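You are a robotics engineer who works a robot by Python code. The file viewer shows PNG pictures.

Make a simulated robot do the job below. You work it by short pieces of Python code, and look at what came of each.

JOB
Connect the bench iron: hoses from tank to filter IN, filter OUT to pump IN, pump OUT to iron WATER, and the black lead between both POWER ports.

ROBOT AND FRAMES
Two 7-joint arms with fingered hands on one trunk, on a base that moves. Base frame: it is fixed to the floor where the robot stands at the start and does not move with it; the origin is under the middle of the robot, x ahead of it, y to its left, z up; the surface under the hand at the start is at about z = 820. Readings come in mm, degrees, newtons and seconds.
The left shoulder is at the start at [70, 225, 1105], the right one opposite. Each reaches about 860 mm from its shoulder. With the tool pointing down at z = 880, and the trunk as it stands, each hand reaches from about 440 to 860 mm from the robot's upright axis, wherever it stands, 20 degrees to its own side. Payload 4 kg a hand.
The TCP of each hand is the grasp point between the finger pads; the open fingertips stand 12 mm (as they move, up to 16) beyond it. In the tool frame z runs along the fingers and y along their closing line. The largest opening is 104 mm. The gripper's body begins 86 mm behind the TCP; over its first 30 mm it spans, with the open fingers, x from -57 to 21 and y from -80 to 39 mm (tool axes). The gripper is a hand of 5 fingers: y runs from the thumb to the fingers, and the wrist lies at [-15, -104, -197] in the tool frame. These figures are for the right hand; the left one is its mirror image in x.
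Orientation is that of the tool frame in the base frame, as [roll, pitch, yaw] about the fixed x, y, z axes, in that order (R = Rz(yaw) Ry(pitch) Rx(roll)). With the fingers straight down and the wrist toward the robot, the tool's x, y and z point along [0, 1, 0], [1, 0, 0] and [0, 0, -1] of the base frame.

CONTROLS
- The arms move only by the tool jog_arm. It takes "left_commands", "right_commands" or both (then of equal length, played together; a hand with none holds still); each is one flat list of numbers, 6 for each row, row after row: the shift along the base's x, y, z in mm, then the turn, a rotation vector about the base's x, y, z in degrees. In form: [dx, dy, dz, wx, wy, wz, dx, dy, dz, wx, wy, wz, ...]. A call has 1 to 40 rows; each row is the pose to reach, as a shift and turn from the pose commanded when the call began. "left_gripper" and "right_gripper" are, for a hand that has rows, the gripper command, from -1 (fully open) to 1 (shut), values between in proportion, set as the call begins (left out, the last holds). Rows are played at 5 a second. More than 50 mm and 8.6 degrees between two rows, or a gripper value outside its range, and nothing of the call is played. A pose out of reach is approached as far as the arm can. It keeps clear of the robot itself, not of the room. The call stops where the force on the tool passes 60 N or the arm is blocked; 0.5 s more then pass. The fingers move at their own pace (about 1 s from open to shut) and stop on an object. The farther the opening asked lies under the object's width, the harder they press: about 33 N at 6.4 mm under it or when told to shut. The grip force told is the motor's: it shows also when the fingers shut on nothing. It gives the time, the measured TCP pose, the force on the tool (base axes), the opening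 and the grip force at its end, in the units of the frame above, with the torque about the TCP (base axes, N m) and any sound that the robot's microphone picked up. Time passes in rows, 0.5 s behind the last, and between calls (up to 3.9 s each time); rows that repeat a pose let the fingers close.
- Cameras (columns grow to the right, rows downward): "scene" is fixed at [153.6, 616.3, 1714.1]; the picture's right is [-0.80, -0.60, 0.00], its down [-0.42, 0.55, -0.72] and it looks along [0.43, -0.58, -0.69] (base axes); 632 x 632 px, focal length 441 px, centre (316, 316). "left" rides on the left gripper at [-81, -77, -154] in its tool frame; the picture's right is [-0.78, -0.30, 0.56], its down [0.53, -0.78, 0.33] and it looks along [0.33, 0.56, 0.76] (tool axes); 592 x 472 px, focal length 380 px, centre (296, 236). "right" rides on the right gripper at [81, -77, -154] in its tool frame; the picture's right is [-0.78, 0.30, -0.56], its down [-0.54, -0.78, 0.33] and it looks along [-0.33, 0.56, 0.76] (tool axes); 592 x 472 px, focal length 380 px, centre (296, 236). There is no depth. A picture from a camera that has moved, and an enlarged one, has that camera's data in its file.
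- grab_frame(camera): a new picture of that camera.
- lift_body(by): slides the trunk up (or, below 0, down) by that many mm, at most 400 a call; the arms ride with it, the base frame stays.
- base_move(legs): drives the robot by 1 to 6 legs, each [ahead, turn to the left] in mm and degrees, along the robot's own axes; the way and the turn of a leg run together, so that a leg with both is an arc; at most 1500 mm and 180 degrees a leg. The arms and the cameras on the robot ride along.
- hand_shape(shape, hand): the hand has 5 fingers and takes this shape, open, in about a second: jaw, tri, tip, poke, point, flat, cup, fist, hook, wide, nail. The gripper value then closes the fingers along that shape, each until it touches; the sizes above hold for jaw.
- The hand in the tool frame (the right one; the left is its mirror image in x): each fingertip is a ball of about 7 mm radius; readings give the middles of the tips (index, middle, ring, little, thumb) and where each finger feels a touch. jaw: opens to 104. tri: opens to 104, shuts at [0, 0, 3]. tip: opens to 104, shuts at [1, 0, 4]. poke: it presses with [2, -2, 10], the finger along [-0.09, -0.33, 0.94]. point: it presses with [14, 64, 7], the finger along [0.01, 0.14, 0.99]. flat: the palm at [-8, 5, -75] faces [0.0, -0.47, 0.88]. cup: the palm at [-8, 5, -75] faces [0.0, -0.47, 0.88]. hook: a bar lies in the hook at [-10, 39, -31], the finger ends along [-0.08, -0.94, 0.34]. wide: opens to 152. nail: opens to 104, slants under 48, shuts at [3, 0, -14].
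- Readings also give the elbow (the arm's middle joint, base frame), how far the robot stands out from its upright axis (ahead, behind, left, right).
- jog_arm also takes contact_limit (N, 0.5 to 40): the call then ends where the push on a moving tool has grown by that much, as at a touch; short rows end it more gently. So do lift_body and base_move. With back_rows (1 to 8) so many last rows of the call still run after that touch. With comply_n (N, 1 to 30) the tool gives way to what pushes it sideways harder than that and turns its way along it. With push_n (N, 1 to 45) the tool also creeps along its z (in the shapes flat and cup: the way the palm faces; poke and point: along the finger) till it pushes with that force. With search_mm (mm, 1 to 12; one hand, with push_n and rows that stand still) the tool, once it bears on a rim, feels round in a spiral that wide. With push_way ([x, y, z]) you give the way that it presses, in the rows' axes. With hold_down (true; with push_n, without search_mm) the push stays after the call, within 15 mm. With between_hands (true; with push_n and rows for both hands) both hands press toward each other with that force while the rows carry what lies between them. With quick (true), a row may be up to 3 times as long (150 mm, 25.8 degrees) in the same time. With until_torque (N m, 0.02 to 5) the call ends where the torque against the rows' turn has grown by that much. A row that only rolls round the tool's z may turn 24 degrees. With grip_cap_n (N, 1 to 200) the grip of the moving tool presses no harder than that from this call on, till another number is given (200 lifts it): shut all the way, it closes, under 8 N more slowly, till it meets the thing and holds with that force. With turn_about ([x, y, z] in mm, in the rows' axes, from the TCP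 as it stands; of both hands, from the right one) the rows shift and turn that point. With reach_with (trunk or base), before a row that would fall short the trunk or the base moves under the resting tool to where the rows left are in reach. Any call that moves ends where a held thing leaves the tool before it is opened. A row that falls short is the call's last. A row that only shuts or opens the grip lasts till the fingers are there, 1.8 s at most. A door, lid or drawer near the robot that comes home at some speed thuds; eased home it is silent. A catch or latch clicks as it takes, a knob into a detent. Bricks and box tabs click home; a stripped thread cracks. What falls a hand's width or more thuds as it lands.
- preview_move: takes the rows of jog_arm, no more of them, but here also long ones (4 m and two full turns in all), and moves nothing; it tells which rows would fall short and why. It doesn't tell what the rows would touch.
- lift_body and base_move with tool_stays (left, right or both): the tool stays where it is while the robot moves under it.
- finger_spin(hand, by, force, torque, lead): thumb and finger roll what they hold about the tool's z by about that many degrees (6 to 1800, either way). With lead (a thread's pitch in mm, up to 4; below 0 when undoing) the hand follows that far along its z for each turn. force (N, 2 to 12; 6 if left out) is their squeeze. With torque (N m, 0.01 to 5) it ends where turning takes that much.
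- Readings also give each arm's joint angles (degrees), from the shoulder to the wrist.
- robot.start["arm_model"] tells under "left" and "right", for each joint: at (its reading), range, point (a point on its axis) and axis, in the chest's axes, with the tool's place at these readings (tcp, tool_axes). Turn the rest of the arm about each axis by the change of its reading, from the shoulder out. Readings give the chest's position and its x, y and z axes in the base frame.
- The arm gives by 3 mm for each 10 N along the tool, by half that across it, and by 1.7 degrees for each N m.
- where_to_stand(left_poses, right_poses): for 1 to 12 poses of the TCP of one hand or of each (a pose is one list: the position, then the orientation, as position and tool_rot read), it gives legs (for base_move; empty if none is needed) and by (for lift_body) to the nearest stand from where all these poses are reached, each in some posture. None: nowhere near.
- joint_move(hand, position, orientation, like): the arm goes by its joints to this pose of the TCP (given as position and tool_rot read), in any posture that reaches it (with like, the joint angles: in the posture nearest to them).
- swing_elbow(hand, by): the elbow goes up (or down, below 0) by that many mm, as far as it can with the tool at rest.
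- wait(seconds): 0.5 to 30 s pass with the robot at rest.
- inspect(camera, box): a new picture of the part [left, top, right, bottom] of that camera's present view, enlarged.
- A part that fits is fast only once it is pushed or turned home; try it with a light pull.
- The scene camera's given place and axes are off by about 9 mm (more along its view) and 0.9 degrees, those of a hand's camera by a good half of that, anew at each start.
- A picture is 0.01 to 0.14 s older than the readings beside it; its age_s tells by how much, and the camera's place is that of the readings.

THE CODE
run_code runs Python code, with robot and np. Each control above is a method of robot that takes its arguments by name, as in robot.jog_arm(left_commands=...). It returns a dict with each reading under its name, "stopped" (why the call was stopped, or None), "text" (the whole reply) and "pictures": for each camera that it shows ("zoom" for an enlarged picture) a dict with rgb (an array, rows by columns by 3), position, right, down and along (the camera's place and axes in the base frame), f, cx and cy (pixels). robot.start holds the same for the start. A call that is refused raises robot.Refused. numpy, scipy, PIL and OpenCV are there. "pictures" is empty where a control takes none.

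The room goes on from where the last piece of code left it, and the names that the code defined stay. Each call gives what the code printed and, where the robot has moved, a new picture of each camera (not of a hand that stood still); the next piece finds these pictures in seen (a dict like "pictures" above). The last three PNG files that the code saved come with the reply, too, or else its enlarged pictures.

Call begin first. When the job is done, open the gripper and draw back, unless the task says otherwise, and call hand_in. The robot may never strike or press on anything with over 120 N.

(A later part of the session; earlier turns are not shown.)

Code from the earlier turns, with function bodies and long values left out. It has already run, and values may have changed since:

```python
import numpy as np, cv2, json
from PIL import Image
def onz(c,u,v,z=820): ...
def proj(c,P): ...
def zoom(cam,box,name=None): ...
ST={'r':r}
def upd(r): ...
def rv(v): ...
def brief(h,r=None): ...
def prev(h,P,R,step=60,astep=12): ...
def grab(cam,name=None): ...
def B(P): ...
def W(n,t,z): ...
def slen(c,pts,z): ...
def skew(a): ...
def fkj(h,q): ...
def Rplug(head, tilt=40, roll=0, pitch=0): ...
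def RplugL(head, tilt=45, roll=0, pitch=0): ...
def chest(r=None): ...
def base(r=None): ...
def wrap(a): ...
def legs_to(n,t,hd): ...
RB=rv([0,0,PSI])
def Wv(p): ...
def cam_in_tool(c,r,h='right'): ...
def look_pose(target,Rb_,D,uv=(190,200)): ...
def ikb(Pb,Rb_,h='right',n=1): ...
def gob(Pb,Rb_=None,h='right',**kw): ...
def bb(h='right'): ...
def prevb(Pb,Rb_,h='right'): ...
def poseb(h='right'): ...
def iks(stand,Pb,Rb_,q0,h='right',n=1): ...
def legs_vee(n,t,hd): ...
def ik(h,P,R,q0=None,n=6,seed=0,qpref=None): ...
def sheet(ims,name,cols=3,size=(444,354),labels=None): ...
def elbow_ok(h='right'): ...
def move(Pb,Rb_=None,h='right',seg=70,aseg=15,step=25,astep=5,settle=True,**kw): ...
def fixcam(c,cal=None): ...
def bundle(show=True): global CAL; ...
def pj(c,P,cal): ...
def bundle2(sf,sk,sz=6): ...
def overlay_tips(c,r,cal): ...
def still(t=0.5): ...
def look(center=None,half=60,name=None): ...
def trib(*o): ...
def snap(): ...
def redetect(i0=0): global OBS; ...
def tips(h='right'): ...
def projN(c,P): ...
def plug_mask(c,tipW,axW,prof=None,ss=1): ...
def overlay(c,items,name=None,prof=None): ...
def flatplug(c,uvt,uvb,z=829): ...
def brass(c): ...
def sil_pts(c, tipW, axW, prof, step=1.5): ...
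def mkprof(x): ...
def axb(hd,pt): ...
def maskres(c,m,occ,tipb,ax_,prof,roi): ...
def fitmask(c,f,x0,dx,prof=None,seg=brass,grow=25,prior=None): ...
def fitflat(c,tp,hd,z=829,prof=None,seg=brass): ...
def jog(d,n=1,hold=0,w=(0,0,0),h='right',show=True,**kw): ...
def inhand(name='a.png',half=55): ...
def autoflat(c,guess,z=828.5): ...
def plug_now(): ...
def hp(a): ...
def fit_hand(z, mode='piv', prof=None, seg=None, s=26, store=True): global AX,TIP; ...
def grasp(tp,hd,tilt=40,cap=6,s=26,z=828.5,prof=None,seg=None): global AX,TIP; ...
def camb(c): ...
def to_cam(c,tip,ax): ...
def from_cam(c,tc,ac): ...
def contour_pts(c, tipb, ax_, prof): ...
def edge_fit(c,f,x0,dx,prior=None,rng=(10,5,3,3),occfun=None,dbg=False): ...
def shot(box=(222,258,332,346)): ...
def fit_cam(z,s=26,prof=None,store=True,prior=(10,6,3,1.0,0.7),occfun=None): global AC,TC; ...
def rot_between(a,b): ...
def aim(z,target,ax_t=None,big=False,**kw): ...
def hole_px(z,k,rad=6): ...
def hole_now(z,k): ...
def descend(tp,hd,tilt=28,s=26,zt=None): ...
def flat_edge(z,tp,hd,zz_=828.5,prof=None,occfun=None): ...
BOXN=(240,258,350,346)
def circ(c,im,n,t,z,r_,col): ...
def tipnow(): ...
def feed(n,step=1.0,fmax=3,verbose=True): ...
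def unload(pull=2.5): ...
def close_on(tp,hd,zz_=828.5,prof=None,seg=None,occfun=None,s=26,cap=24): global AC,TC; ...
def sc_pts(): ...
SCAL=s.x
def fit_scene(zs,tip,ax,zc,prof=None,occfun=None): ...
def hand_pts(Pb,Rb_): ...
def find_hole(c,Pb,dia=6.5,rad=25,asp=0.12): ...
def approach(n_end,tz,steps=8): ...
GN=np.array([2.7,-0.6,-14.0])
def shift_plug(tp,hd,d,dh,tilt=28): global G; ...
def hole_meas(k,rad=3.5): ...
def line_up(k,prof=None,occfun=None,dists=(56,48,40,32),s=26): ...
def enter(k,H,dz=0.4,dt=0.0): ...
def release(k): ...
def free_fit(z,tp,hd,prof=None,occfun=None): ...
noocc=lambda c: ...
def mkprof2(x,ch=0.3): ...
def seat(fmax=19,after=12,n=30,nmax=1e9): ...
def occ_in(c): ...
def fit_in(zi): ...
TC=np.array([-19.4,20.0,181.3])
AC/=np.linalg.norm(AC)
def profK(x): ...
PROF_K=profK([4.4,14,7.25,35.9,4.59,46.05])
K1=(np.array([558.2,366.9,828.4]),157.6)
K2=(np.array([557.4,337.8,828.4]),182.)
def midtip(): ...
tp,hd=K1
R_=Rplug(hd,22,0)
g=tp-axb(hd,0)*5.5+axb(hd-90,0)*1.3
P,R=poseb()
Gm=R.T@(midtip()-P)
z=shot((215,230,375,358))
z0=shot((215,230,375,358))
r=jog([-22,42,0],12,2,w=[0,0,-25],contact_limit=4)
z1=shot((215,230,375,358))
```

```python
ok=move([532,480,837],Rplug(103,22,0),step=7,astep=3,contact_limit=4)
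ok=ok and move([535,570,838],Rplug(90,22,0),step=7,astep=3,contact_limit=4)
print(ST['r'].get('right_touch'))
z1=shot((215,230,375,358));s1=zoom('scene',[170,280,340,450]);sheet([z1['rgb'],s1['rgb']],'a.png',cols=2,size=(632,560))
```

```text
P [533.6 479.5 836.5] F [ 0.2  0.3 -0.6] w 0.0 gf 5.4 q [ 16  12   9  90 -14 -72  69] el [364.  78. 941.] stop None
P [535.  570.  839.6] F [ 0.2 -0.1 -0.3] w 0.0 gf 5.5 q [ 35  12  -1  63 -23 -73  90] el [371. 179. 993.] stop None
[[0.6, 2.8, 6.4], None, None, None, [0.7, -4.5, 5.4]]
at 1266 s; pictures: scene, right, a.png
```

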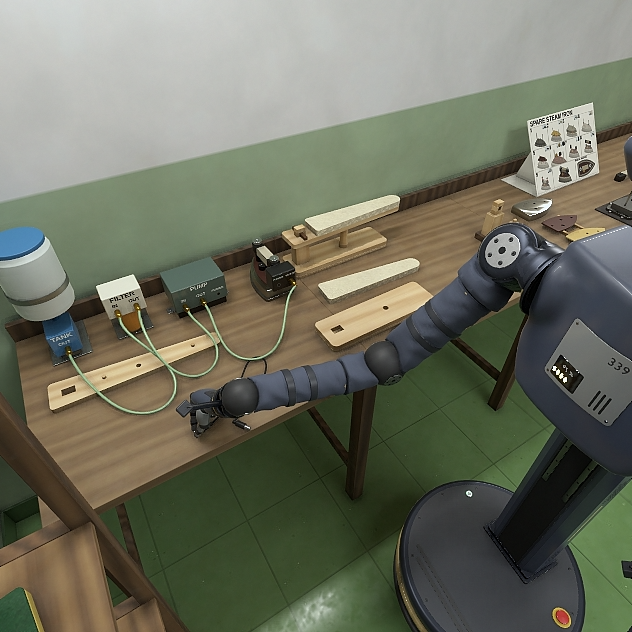

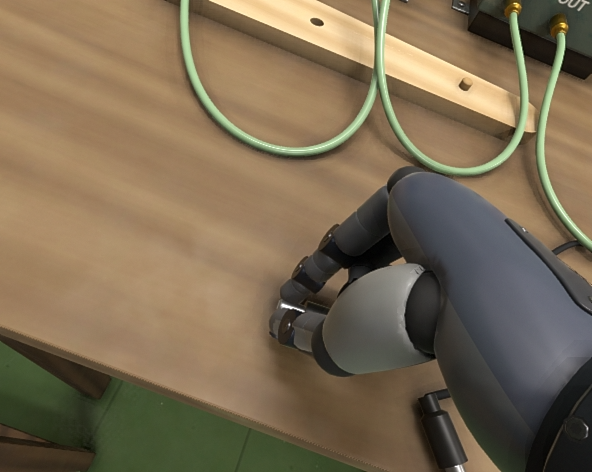

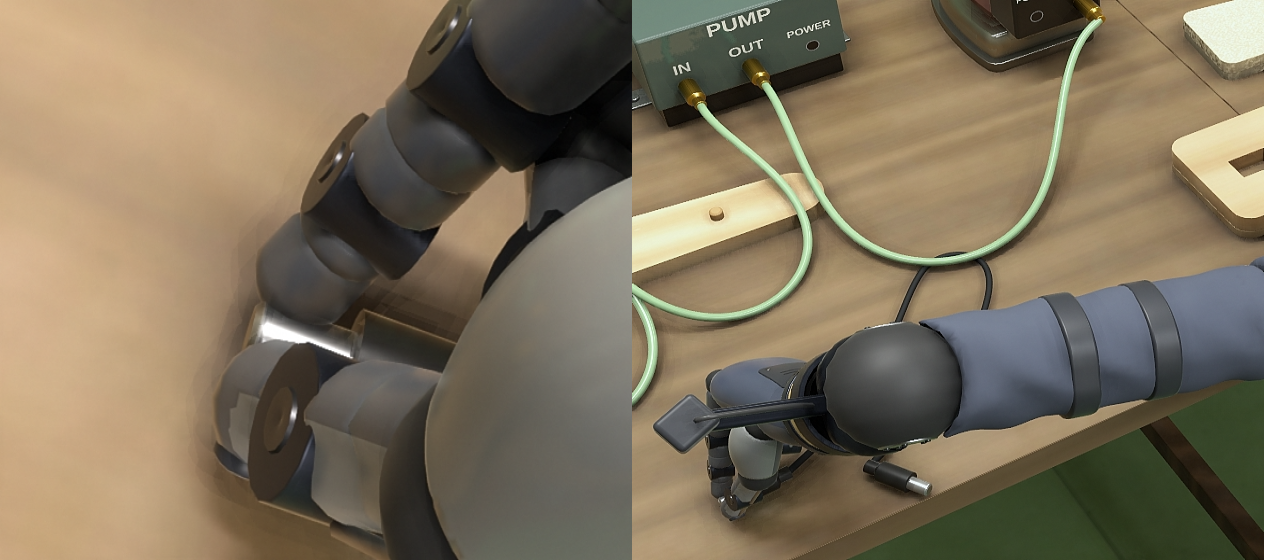

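```python
r=jog([0,0,-9],9,0,contact_limit=1.5)
r=jog([0,0,0],1,5,right_gripper=0.6)
r=jog([0,0,60],8,1,contact_limit=4)
ok=move([520,400,935],Rplug(70,20,5),step=20,astep=5)
c2=look();Image.fromarray(c2['rgb']).resize((1184,944),Image.LANCZOS).save('a.png')
```

```text
P [535.5 570.5 832.9] F [ 0.6 -0.1  1.5] w 0.0 gf 5.1 q [ 35  12  -1  62 -24 -72  91] el [370. 180. 991.] stop stopped in row 9 (right hand): the force on the tool changed by as much as was asked; the commanded pose now lies on the row's line, as far along as the tool got
P [534.3 570.2 832.6] F [0.1 0.1 0.3] w 22.1 gf 0.1 q [ 35  12  -1  62 -24 -72  91] el [370. 180. 991.] stop None
P [534.1 569.2 894.7] F [ 0.6  0.7 -0.4] w 22.1 gf 0.0 q [ 37  12   0  70 -23 -81  85] el [372. 185. 998.] stop None
P [520.6 400.3 933.4] F [ 0.1 -0.3 -0.6] w 22.1 gf 0.1 q [  19   11    8  108  -28 -111   88] el [360. 104. 946.] stop None
at 1277 s; pictures: scene, right, a.png
```

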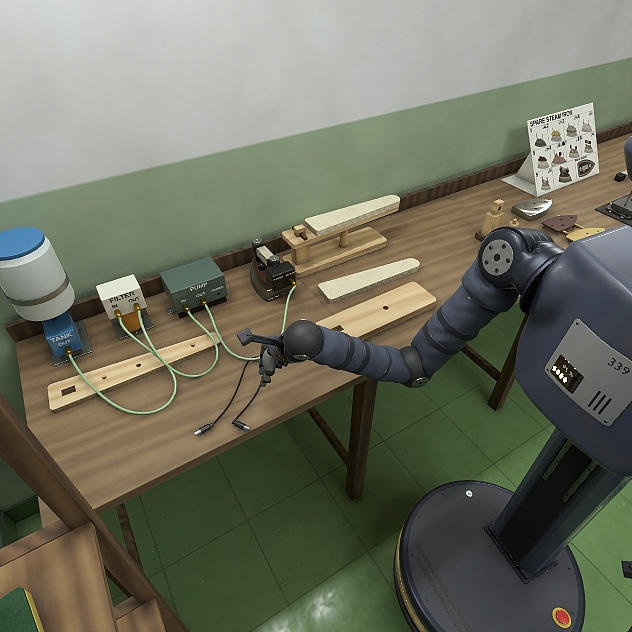

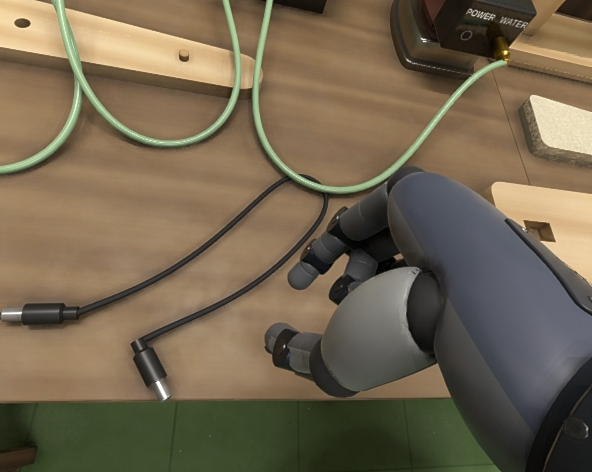

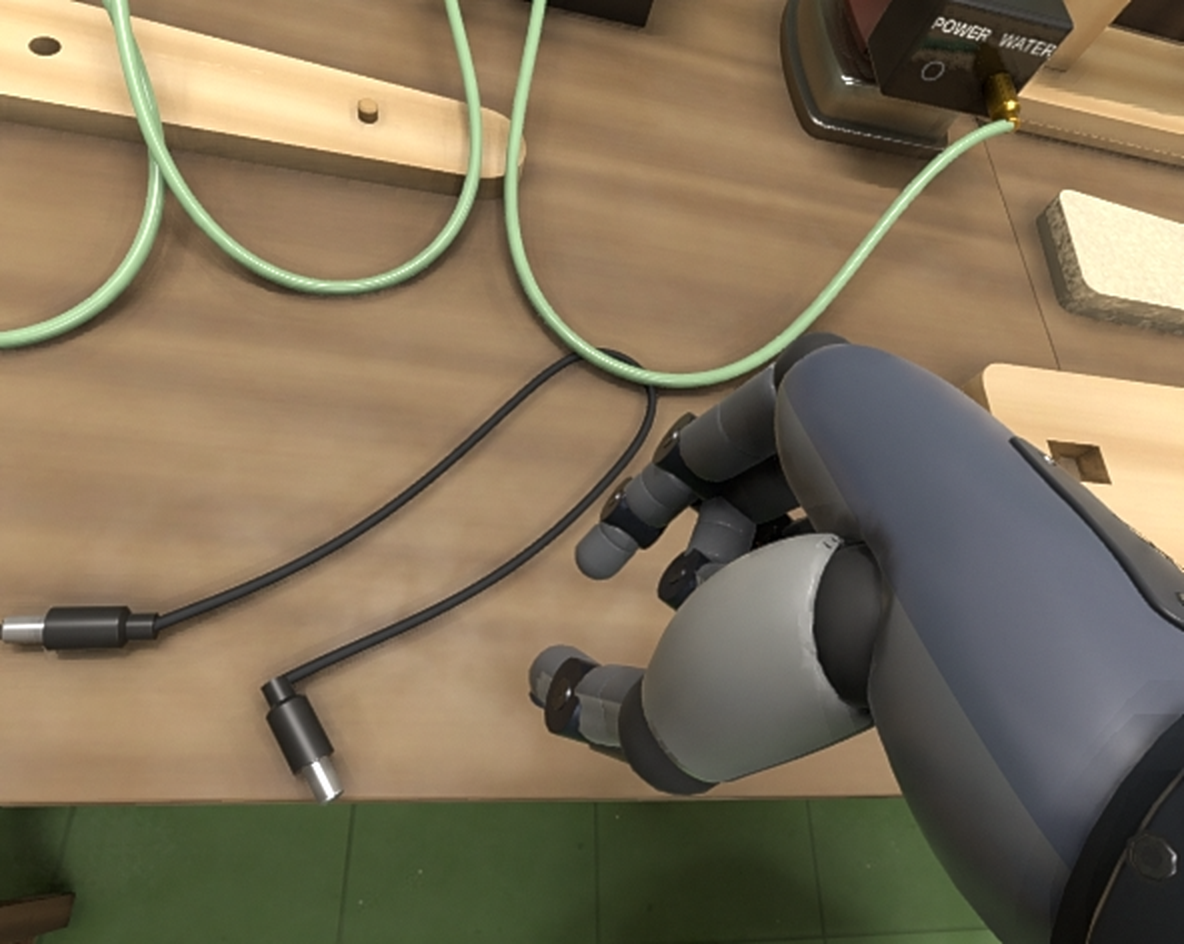

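```python
K1a=flatplug(c2,(1,316),(79,313),828.4);K2a=flatplug(c2,(164,398),(138,343),828.4)
def projv(c,Pb):
    Pw=np.asarray(Pb)@RB.T-np.array(c['position'])
    zc=Pw@np.array(c['along']);return np.stack([c['cx']+c['f']*(Pw@np.array(c['right']))/zc,c['cy']+c['f']*(Pw@np.array(c['down']))/zc],-1)
print(projv(c2,np.array([[535,570,828.]])),proj(c2,Wv([535,570,828.])))
def occK(c):
    h,w=c['rgb'].shape[:2];m=np.zeros((h,w),np.uint8)
    cv2.fillPoly(m,[np.array([(215,472),(215,300),(255,250),(320,230),(385,250),(418,305),(418,472)])],1);m[:,515:]=1
    return m>0
def coarse(c,tip,ax,prof,occ=None,lat=5,alo=5,dh=9):
    lab=cv2.cvtColor(c['rgb'],cv2.COLOR_RGB2LAB).astype(np.float32);lab[...,0]*=0.5
    lab=cv2.GaussianBlur(lab,(0,0),2.0);gx=cv2.Sobel(lab,cv2.CV_32F,1,0,ksize=3)/8;gy=cv2.Sobel(lab,cv2.CV_32F,0,1,ksize=3)/8
    h,w=lab.shape[:2];occ=np.zeros((h,w),bool) if occ is None else occ
    g=tip-ax*26;h0,p0=hp(ax);v=g-B(np.array(c['position']));v/=np.linalg.norm(v);best=(-1,)
    for d in np.arange(-dh,dh+.1,1.5):
        a=axb(h0+d,p0);e1=np.cross([0,0,1.],a);e1/=np.linalg.norm(e1);t0=g+a*26
        m=cv2.GaussianBlur(plug_mask(c,Wv(t0),Wv(a),prof).astype(np.float32)/255,(0,0),2)
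        cs,_=cv2.findContours((m>.5).astype(np.uint8),cv2.RETR_EXTERNAL,cv2.CHAIN_APPROX_NONE);p=max(cs,key=len)[::3,0,:]
        p=p[(p[:,0]>2)&(p[:,0]<w-3)&(p[:,1]>2)&(p[:,1]<h-3)]
        my,mx=np.gradient(m);nr=np.c_[mx[p[:,1],p[:,0]],my[p[:,1],p[:,0]]];nr/=np.linalg.norm(nr,axis=1)[:,None]+1e-9
        u0=projv(c,g);ul=projv(c,g+e1)-u0;ua=projv(c,g+a)-u0
        for l in np.arange(-lat,lat+.01,.3):
            for s in np.arange(-alo,alo+.01,.4):
                q=np.rint(p+ul*l+ua*s).astype(int);ok=(q[:,0]>=0)&(q[:,0]<w)&(q[:,1]>=0)&(q[:,1]<h);q=q[ok];n_=nr[ok]
                sc=np.linalg.norm(gx[q[:,1],q[:,0]]*n_[:,:1]+gy[q[:,1],q[:,0]]*n_[:,1:],axis=1)
                sc=np.where(occ[q[:,1],q[:,0]],1.0,np.minimum(sc,3.0)).sum()/len(p)
                if sc>best[0]: best=(sc,t0+e1*l+a*s,a,(d,l,s))
    print('coarse',round(best[0],2),np.round(best[3],1));return best[1],best[2]
r=upd(robot.hand_shape(shape='nail',hand='right'));G=GN
tp,hd=K1a[0],K1a[2]
R_=Rplug(hd,20,0);g=tp-axb(hd,0)*26
ok=move(g+[0,0,60]-R_@G+[15,-25,0],R_,step=20,astep=5,right_gripper=0.47)
z=look(g,55)
t_,a_=coarse(z,tp,axb(hd,0),PROF_K);overlay(z,[(t_,a_)],'a.png',prof=PROF_K);print(t_,hp(a_))
```

```text
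tip [531.7 577.1 828.4] len 47.3 head 95.4
tip [481.  465.2 828.4] len 42.3 head -147.9
[[ 14.7 311.8]] [ 14.7 311.8]
P [548.6 528.6 875. ] F [ 0.4  0.6 -0.2] w 27.7 gf 0.0 q [ 28  16   2  79 -17 -79  78] el [391. 144. 977.] stop None
coarse 2.08 [-1.5 -2.6 -0.6]
[535.  576.7 828.4] (np.float64(93.93840459355226), np.float64(0.0))
at 1283 s; pictures: scene, right, a.png
```

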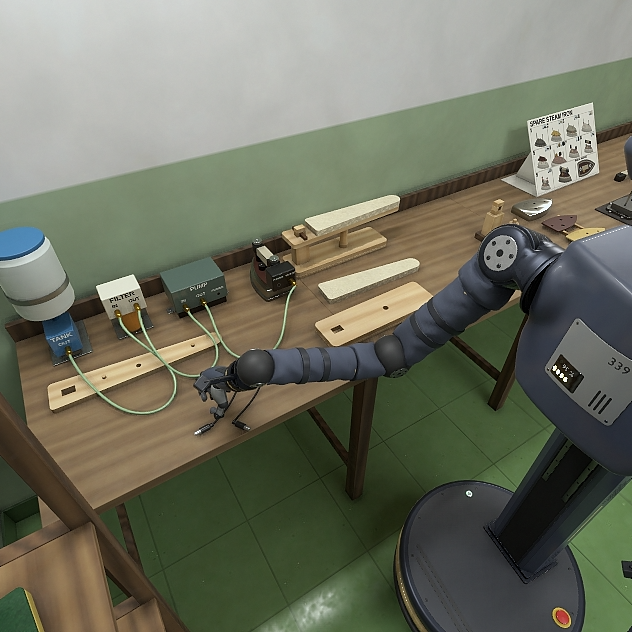

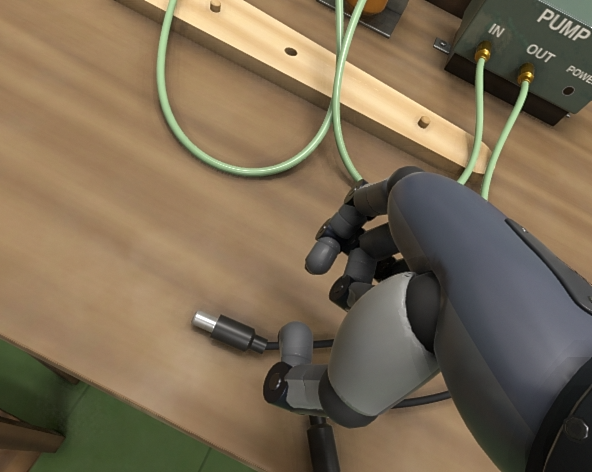

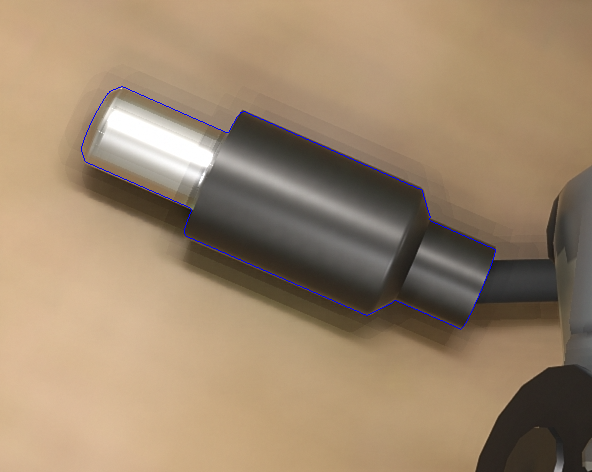

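```python
tp,hd=flat_edge(z,t_,hp(a_)[0],828.4,PROF_K,noocc)
free_fit(z,tp,hd,PROF_K,noocc)
ok=descend(tp,hd,tilt=20)
zz=shot((225,240,365,352));t_,a_=coarse(zz,tp,axb(hd,0),PROF_K);tp,hd=flat_edge(zz,t_,hp(a_)[0],828.4,PROF_K,noocc)
P,R=poseb();d=(tp-axb(hd,0)*26)-(P+R@G);print('offset',d)
overlay(zz,[(tp,axb(hd,0))],'a.png',prof=PROF_K)
```

```text
edge fit [534.8 576.8  94.5] 0.52 459
free fit [535.  576.7 827.6] [94.7  0.6] mid [537.2 550.8 827.3] 0.52 455
P [536.8 542.1 859.7] F [ 0.  -0.3  0.2] w 27.7 gf 0.0 q [ 30  14   1  74 -19 -78  81] el [377. 154. 979.] stop None
P [537.4 554.6 826.5] F [-0.1  0.1  0.2] w 27.7 gf 0.0 q [ 32  13   0  66 -21 -71  84] el [374. 163. 984.] stop None
P [537.3 554.  814.5] F [-0.5  0.   0.5] w 27.5 gf 0.1 q [ 31  13   0  64 -22 -69  85] el [376. 160. 981.] stop stopped in row 14 (right hand): the force on the tool changed by as much as was asked; the commanded pose now lies on the row's line, as far along as the tool got
touch [None, None, None, None, [-1.8, -24.2, -7.0]] goal [537.2 553.1 815.9]
[[558.7 552.2 828.4]
 [516.6 549.3 829.4]]
coarse 2.03 [ 0.   1.9 -0.6]
edge fit [533.3 575.9  94.1] 0.51 379
offset [-1.8 -1.7 -0.1]
at 1290 s; pictures: scene, right, a.png
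```

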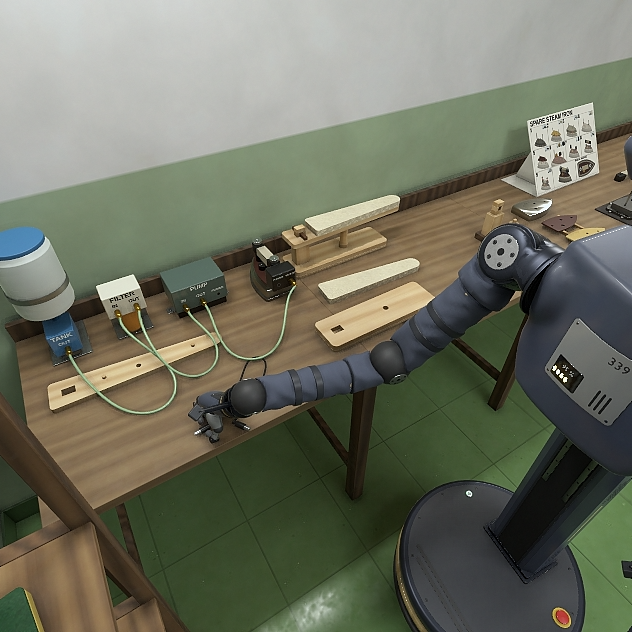

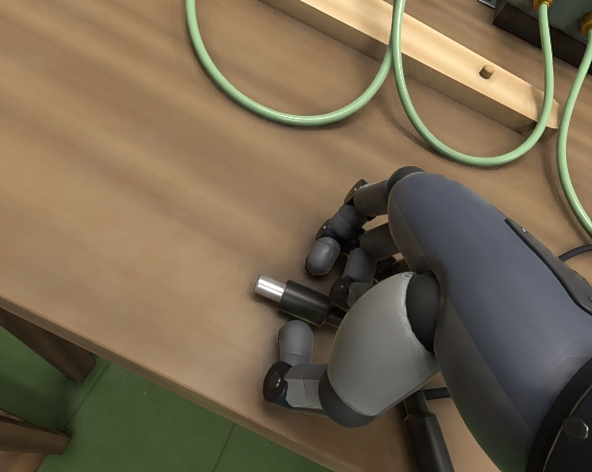

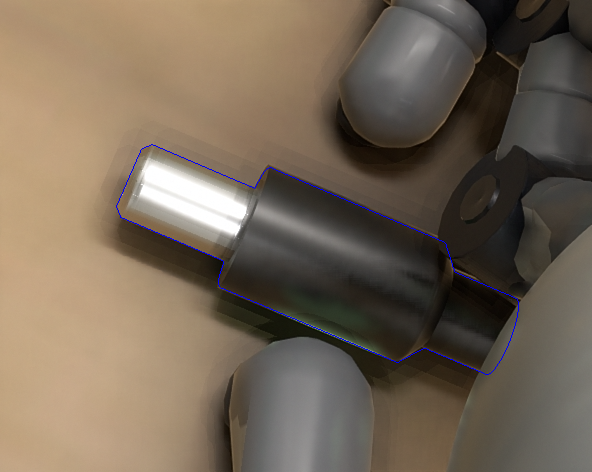

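```python
def fitK(z,lat=3,alo=3,dh=6,prior=(10,2,3,1,0.3),store=True):
    global TC,AC
    t_,a_=from_cam(z,TC,AC);t_,a_=coarse(z,t_,a_,PROF_K,occK(z),lat,alo,dh);TC,AC=to_cam(z,t_,a_)
    return fit_cam(z,prof=PROF_K,prior=prior,occfun=occK,store=store)
def closeK(tp,hd,d,cap=24):
    global TC,AC
    d=np.array([d[0],d[1],0.])
    if np.linalg.norm(d)>1.5: jog([0,0,1.5],1,0,show=False);jog(d,3,1,show=False)
    r=jog([0,0,0],1,4,push_n=3,push_way=[0,0,-1]);print(r.get('right_touch'))
    r=jog([0,0,0],1,9,right_gripper=1,grip_cap_n=5,push_n=3,push_way=[0,0,-1]);print(r.get('right_touch'))
    z0=shot(BOXN);t_,a_=coarse(z0,tp,axb(hd,0),PROF_K,occK(z0));tp,hd=flat_edge(z0,t_,hp(a_)[0],828.4,PROF_K,occK);TC,AC=to_cam(z0,tp,axb(hd,0))
    ims=[overlay(z0,[from_cam(z0,TC,AC)],prof=PROF_K)];print(TC,AC)
    r=jog([0,0,7],3,2);print(r.get('right_touch'))
    for c_ in [12,cap]:
        if r['stopped']: break
        r=jog([0,0,2],2,5,right_gripper=1,grip_cap_n=c_)
    z1=shot(BOXN);ims.append(fitK(z1,prior=(10,1.5,3,1,0.4)));print(TC,AC)
    sheet(ims,'a.png',cols=2,size=(592,472));return not r['stopped']
PROF_CUR=PROF_K
closeK(tp,hd,d)
```

```text
P [535.4 551.7 813.3] F [-0.2 -0.1  1.4] w 27.3 gf 0.0 q [ 31  13   0  65 -22 -70  85] el [375. 156. 977.] stop None
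[None, None, None, None, [-2.1, -24.9, -7.0]]
P [535.3 551.5 812.3] F [-0.5 -0.5  3.2] w 10.4 gf 5.0 q [ 31  13   0  65 -22 -70  85] el [375. 156. 977.] stop None
[[2.2, 9.0, -12.3], None, None, None, [3.1, -9.0, -14.0]]
coarse 1.56 [ 1.5 -0.8  0.2]
edge fit [533.2 576.   96. ] 0.94 328
[-19.5  19.7 182.3] [-0.9 -0.4 -0.1]
P [536.6 551.5 819. ] F [ 0.3 -0.2 -0.2] w 9.8 gf 3.4 q [ 31  13   0  66 -22 -70  85] el [375. 156. 977.] stop None
[[2.5, 6.5, -13.3], None, None, None, [2.8, -8.1, -14.8]]
P [536.2 551.6 821. ] F [ 0.2 -0.  -0.2] w 9.4 gf 5.3 q [ 31  13   0  66 -22 -71  84] el [374. 159. 980.] stop None
P [536.7 552.  821.5] F [-0.1  0.   0.1] w 8.3 gf 11.3 q [ 31  13   0  66 -21 -71  84] el [374. 159. 980.] stop None
coarse 1.6 [ 3.   0.3 -0.2]
tip [532.2 574.5 838. ] head/pitch [97.4  0.9] was [98.9 -0.1] shift [ 0.  -0.2 -0.4] err 0.47 342
[-19.3  20.4 181. ] [-0.9 -0.4 -0.1]
at 1300 s; pictures: scene, right, a.png
```

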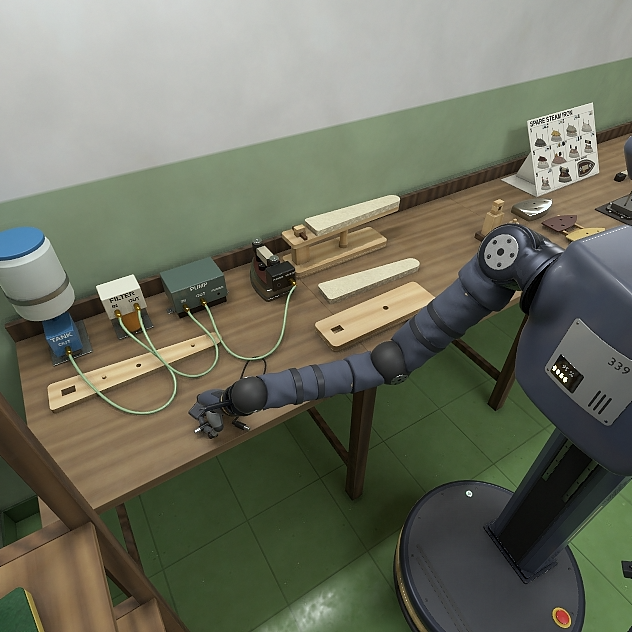

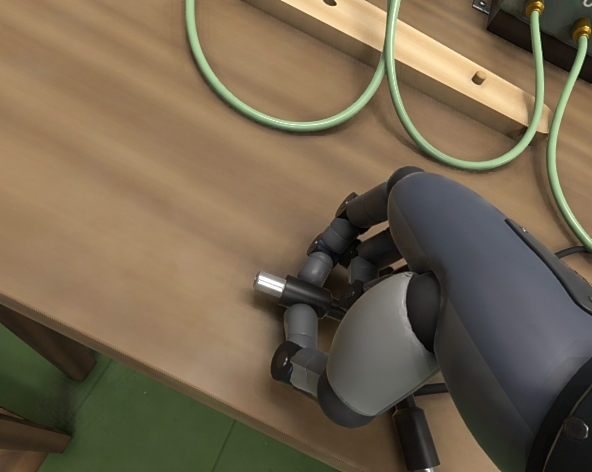

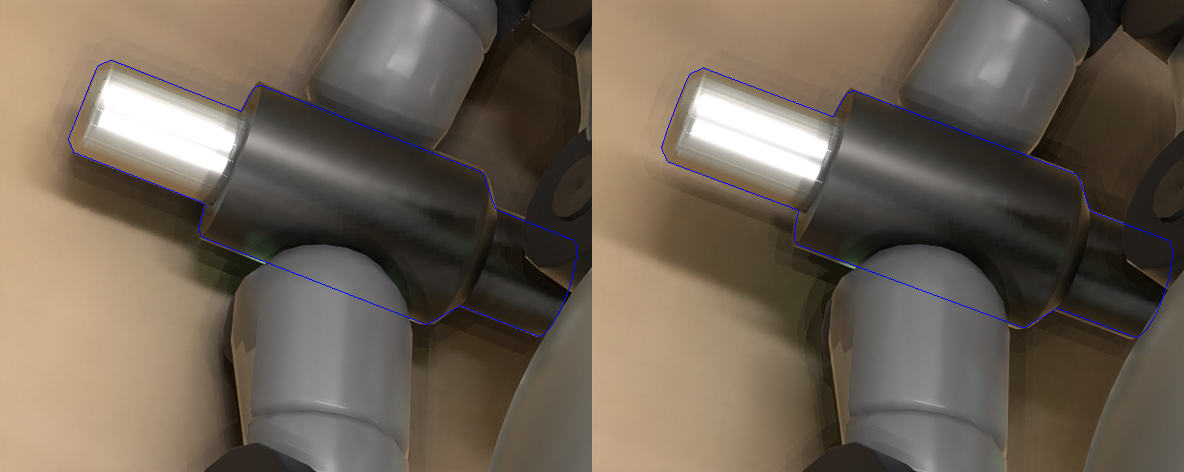

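```python
print(ikb([600,590,840],Rplug(80,20,0)))
ok=move([560,565,838],Rplug(88,20,0),step=7,astep=3,contact_limit=4)
ok=ok and move([605,590,845],Rplug(75,20,0),step=7,astep=3,contact_limit=4)
s1=zoom('scene',[170,280,340,450],'a.png')
```

```text
(np.float64(0.0), array([ 50.9,  12.8,   3.9,  34.6, -32.3, -66. ,  97.4]), 33, array([ 382.7,  236.5, 1059.1]))
P [560.1 565.4 839. ] F [ 0.3 -0.1  0.2] w 8.3 gf 11.0 q [ 37  13   1  59 -24 -73  89] el [ 376.  188. 1004.] stop None
P [603.5 590.3 846.1] F [ 0.2 -0.4 -0.1] w 8.2 gf 11.3 q [ 54  13   1  30 -32 -68 103] el [ 384.  245. 1075.] stop None
at 1304 s; pictures: scene, right, a.png
```

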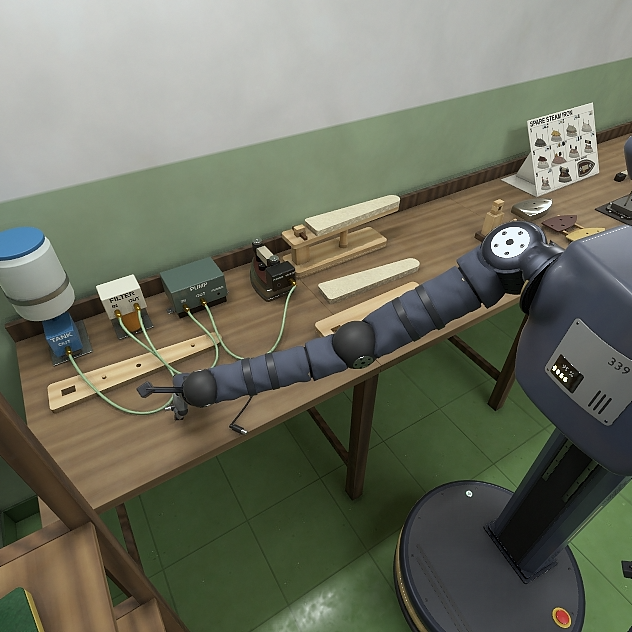

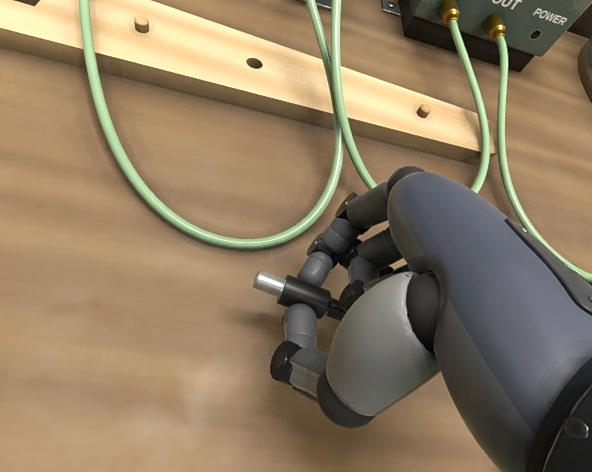

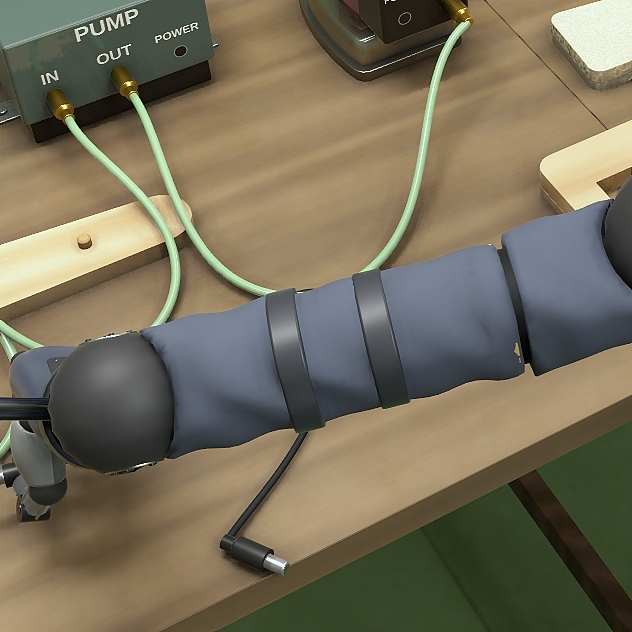

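```python
ok=move([560,612,845],Rplug(85,20,0),step=7,astep=3,contact_limit=4)
s1=zoom('scene',[190,310,320,440],'a.png')
```

```text
P [561.  609.2 844.6] F [-0.  -0.3 -0. ] w 8.1 gf 10.5 q [ 50  11   0  37 -29 -67  96] el [ 370.  239. 1054.] stop None
at 1307 s; pictures: scene, right, a.png
```

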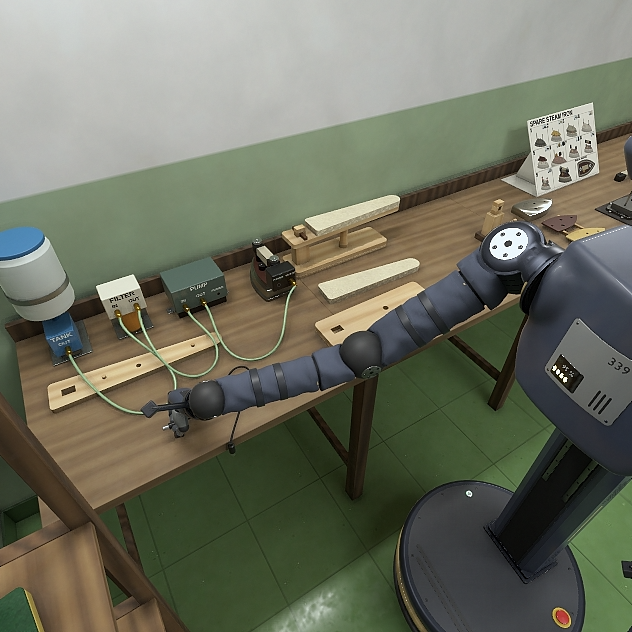

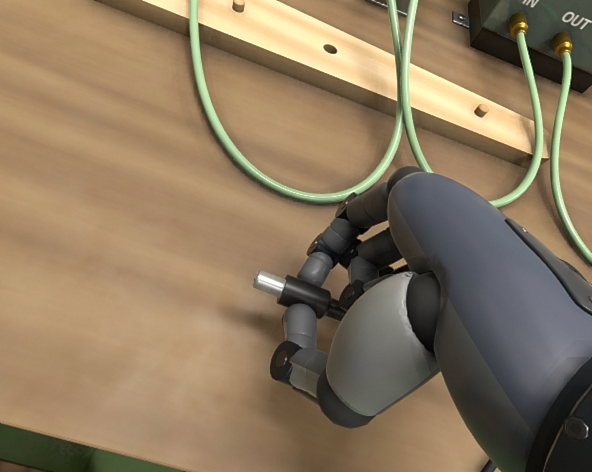

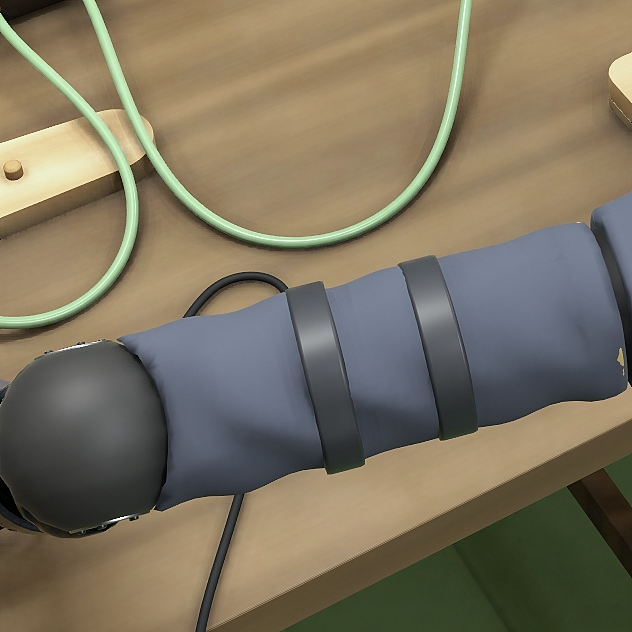

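```python
s1=zoom('scene',[185,400,285,500],'a.png')
sc=fixcam(seen['scene'],SCAL)
for uv in [(241,366),(232,438),(239,412)]: print(uv,B(onz(sc,*uv,823)))
```

```text
(241, 366) [673.7 400.7 823. ]
(232, 438) [485. 508. 823.]
(239, 412) [542.2 465.1 823. ]
at 1307 s; pictures: a.png
```

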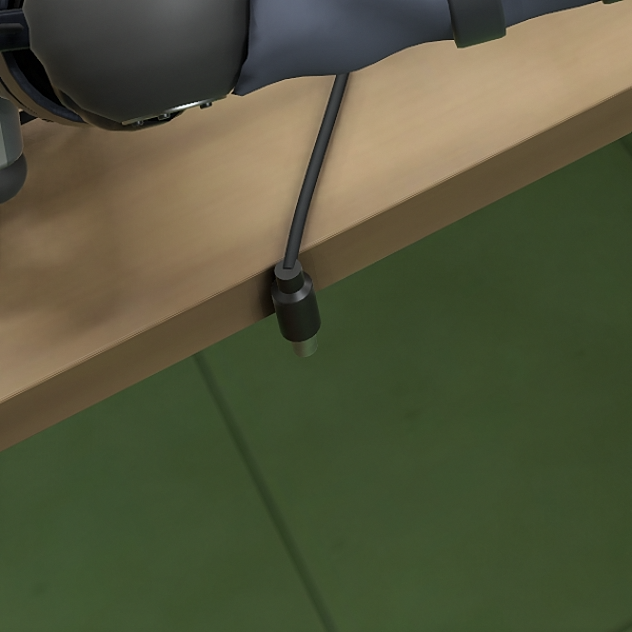

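```python
q=ST['r']['right_joint angles'];zt=chest()[0][2];b=base();print(b,zt)
print([ (j['range']) for j in robot.start['arm_model']['right']['joints']] if 'joints' in robot.start['arm_model']['right'] else robot.start['arm_model']['right'].keys())
for dz in [0,100]:
  for P,hd,ro in [([600,570,900],75,0),([660,480,960],50,0),([720,350,1020],25,0),([760,230,1050],5,0),([760,150,1050],0,0),([760,150,1050],0,-20),([750,199,900],0,-20),([810,199,885],0,-20)]:
    print('  ',P,hd,iks((*b,zt+dz),P,Rplug(hd,20,ro),q))
  print()
```

```text
[ 51.7 -60.6  84. ] 1246.0
dict_keys(['at', 'range', 'point', 'axis', 'slides', 'tcp', 'tool_axes'])
   [600, 570, 900] 75 (0.0, array([ 48,  10,  11,  53, -37, -79,  91]), 33, array([ 368.,  230., 1041.]))
   [660, 480, 960] 50 (0.0, array([ 53,   2,  38,  63, -67, -87,  90]), 25, array([ 333.,  255., 1062.]))
   [720, 350, 1020] 25 (0.0, array([ 65,   0,  62,  75, -93, -86,  89]), 23, array([ 330.,  286., 1117.]))
   [760, 230, 1050] 5 (0.0, array([  72,    6,   72,   80, -105,  -86,   91]), 29, array([ 371.,  290., 1153.]))
   [760, 150, 1050] 0 (0.0, array([  71,    8,   75,   91, -104,  -82,   84]), 31, array([ 381.,  285., 1146.]))
   [760, 150, 1050] 0 (0.0, array([  61,    9,   68,   80, -113,  -89,   90]), 26, array([ 384.,  262., 1096.]))
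   [750, 199, 900] 0 (0.0, array([  52,   10,   71,   59, -105,  -92,  114]), 23, array([ 385.,  233., 1052.]))
   [810, 199, 885] 0 (0.0, array([ 51,  26,  61,  33, -92, -96, 124]), 19, array([ 469.,  197., 1074.]))

   [600, 570, 900] 75 (0.0, array([ 49,  12,   5,  31, -36, -65, 105]), 29, array([ 378.,  232., 1148.]))
   [660, 480, 960] 50 (0.0, array([ 46,   7,  30,  52, -55, -82, 104]), 30, array([ 360.,  223., 1130.]))
   [720, 350, 1020] 25 (0.0, array([ 53,   2,  59,  69, -82, -85,  99]), 25, array([ 339.,  251., 1157.]))
   [760, 230, 1050] 5 (0.0, array([ 61,   6,  75,  76, -95, -83,  99]), 29, array([ 368.,  265., 1192.]))
   [760, 150, 1050] 0 (0.0, array([ 59,   7,  80,  87, -94, -80,  92]), 30, array([ 372.,  258., 1183.]))
   [760, 150, 1050] 0 (0.0, array([  52,    9,   72,   73, -106,  -88,  101]), 27, array([ 378.,  236., 1153.]))
   [750, 199, 900] 0 (0.0, array([ 44,  18,  64,  36, -91, -94, 132]), 21, array([ 426.,  191., 1130.]))
   [810, 199, 885] 0 (22.2, array([ 50,  37,  20,   2, -46, -90, 146]), 0, array([ 495.,  156., 1159.]))
at 1307 s; pictures: none, as the robot has not moved
```

```python
ok=move([620,555,895],Rplug(70,20,0),step=10,astep=3,contact_limit=4)
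sa=zoom('scene',[170,310,330,470])
ok=ok and move([680,470,950],Rplug(48,20,0),step=10,astep=3,contact_limit=4)
sb=zoom('scene',[170,310,330,470])
z=shot(BOXN);im=fitK(z);print(TC,AC)
sheet([sa['rgb'],sb['rgb'],im],'a.png',cols=3,size=(600,560))
```

```text
P [619.4 556.1 896.5] F [-0.  -0.   0.2] w 8.1 gf 10.9 q [ 48  15   4  51 -31 -82  98] el [ 393.  225. 1045.] stop None
P [681.  468.2 950.2] F [0.3 0.3 0.2] w 7.8 gf 10.4 q [  46   19   10   60  -36 -100  103] el [ 421.  209. 1045.] stop None
coarse 2.02 [-3.   1.2  0.6]
tip [696.6 487.8 965.5] head/pitch [47.3  1.1] was [47.6  0.6] shift [-0.1  0.1  0. ] err 0.57 399
[-19.9  19.8 180.9] [-0.9 -0.4 -0.1]
at 1318 s; pictures: scene, right, a.png
```

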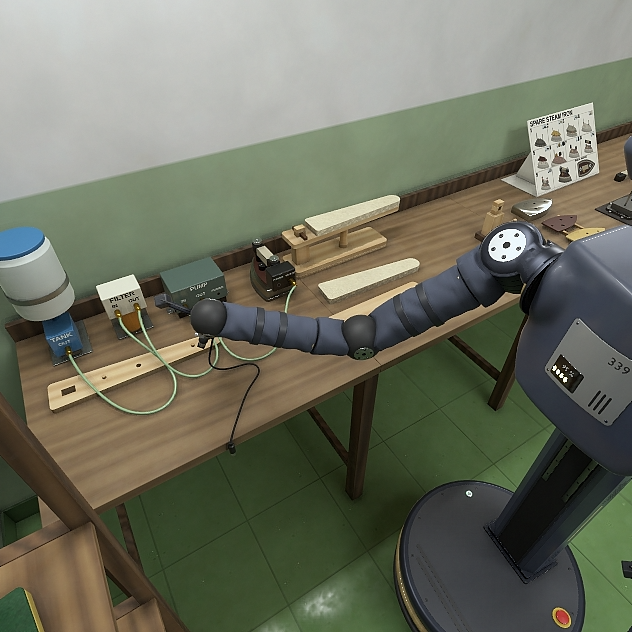

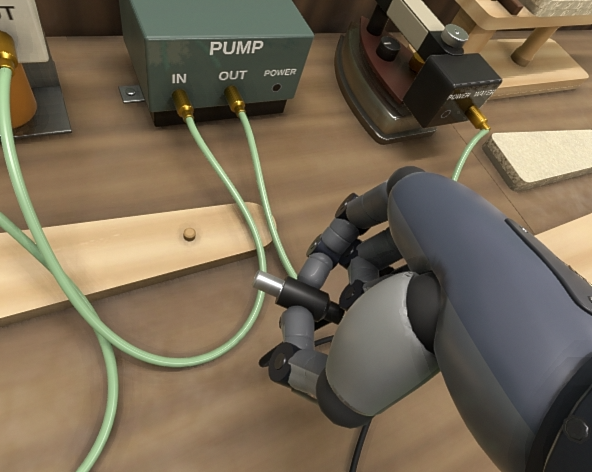

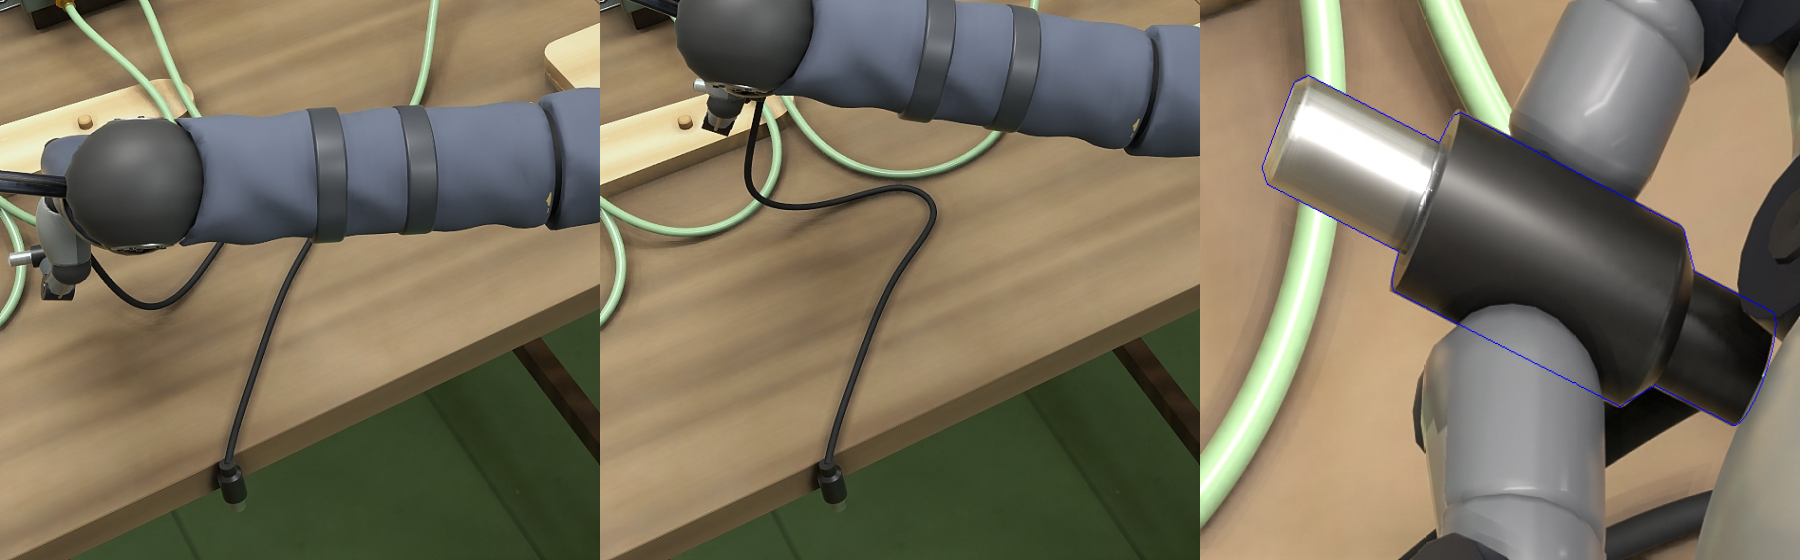

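```python
ok=move([720,350,1020],Rplug(28,20,0),step=10,astep=3,contact_limit=3)
sa=zoom('scene',[170,270,370,470])
ok=ok and move([745,260,1045],Rplug(15,20,0),step=8,astep=3,contact_limit=2.5)
sb=zoom('scene',[170,270,370,470])
z=shot(BOXN);im=fitK(z);print(TC,AC)
sheet([sa['rgb'],sb['rgb'],im],'a.png',cols=3,size=(600,560))
```

```text
P [ 719.1  351.6 1020.3] F [-0.  -0.2 -0.4] w 7.6 gf 10.7 q [  46   18   27   76  -54 -112   94] el [ 418.  206. 1044.] stop None
P [ 746.   257.6 1045.5] F [-0.2  0.3 -0.1] w 7.7 gf 11.0 q [  52   13   47   84  -76 -105   85] el [ 399.  233. 1062.] stop None
coarse 2.15 [ 3.  -0.9  1. ]
tip [ 772.3  268.  1061.1] head/pitch [18.   3.8] was [17.5  1.3] shift [-0.1 -0.   0. ] err 0.63 435
[-20.7  19.6 179.5] [-0.9 -0.4 -0.1]
at 1331 s; pictures: scene, right, a.png
```

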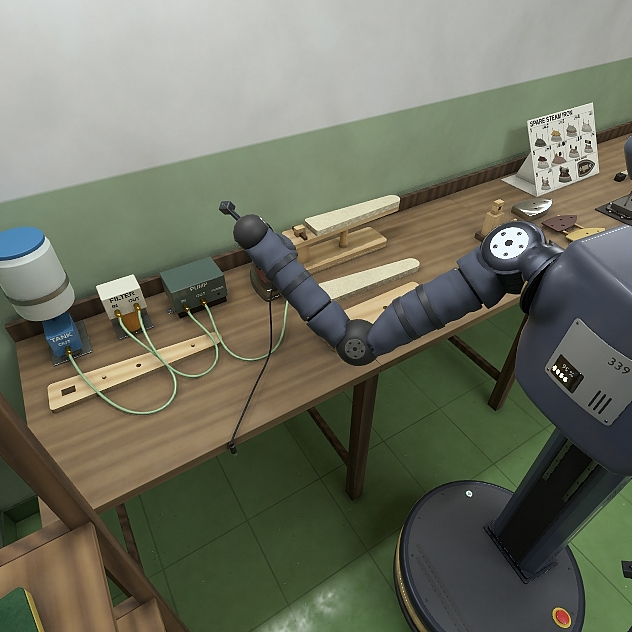

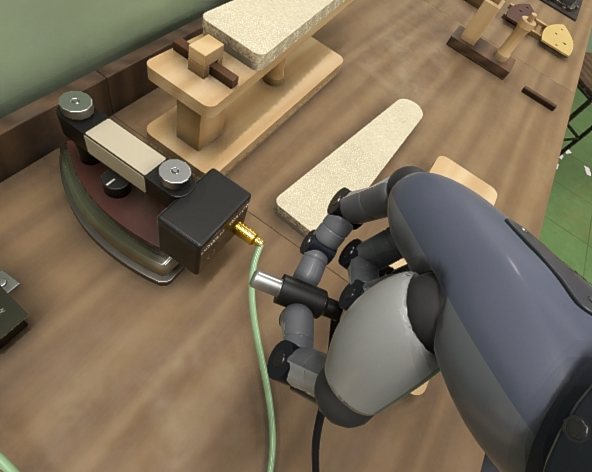

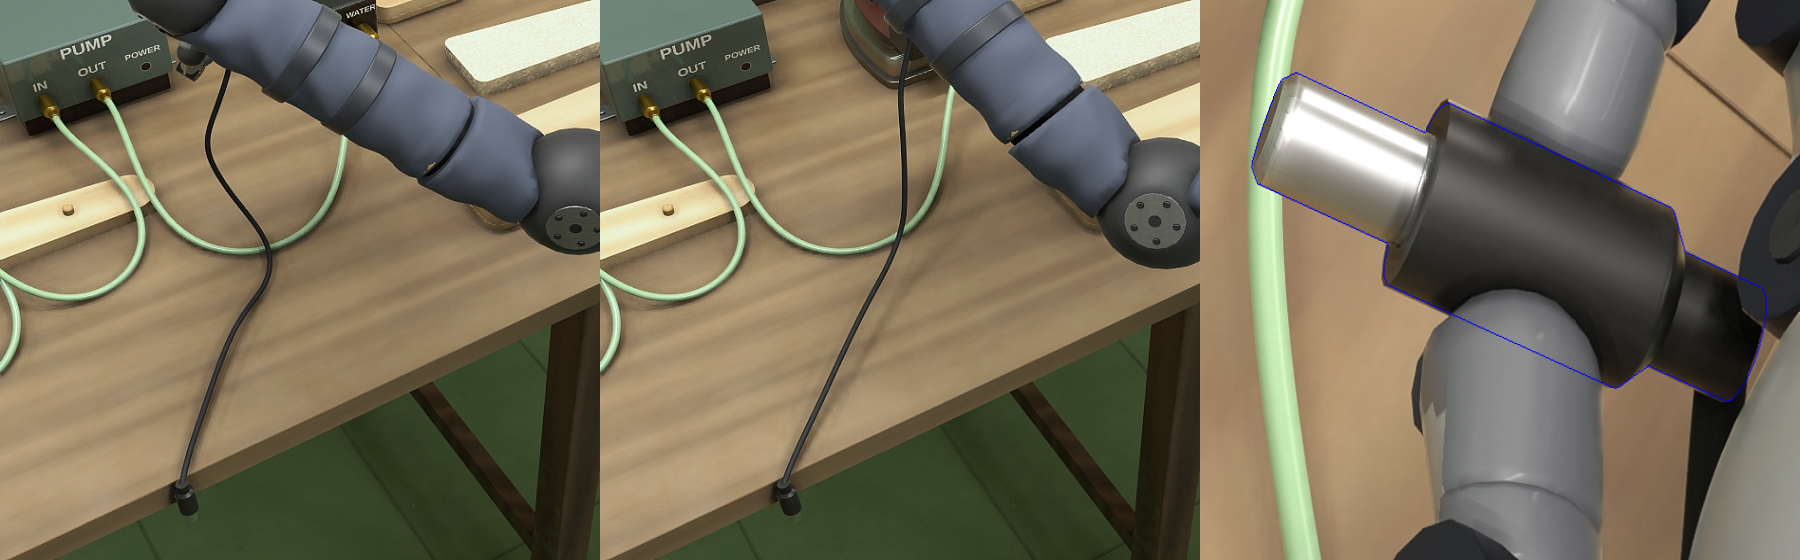

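```python
ims=[]
for k in range(4):
    r=jog([0,-4,18],5,3,contact_limit=2)
    ims.append(zoom('scene',[195,375,285,465])['rgb'])
    if r['stopped']: break
z=shot(BOXN);ims.append(fitK(z));print(TC,AC)
sheet(ims,'a.png',cols=3,size=(500,480))
```

```text
P [ 746.7  254.5 1062.4] F [-0.   0.2 -0.4] w 7.7 gf 10.9 q [  55   12   48   84  -80 -104   82] el [ 396.  244. 1072.] stop None
P [ 747.5  250.7 1079.8] F [-0.3  0.4 -0.3] w 7.5 gf 10.8 q [  57   13   47   85  -81 -105   80] el [ 399.  248. 1084.] stop None
P [ 746.9  247.1 1097.9] F [-0.2 -0.1 -0.5] w 7.5 gf 10.7 q [  61   12   50   86  -86 -102   77] el [ 393.  261. 1101.] stop None
P [ 746.7  242.8 1115.6] F [-0.  -0.1 -0.1] w 8.0 gf 11.0 q [  62   13   48   86  -87 -103   75] el [ 396.  264. 1110.] stop None
coarse 2.17 [-6.  -0.3  0.2]
tip [ 773.2  252.  1133.7] head/pitch [13.4  6. ] was [12.   3.8] shift [-0.  -0.1 -0.2] err 0.6 425
[-19.8  17.3 179.8] [-0.9 -0.5 -0.1]
at 1340 s; pictures: scene, right, a.png
```

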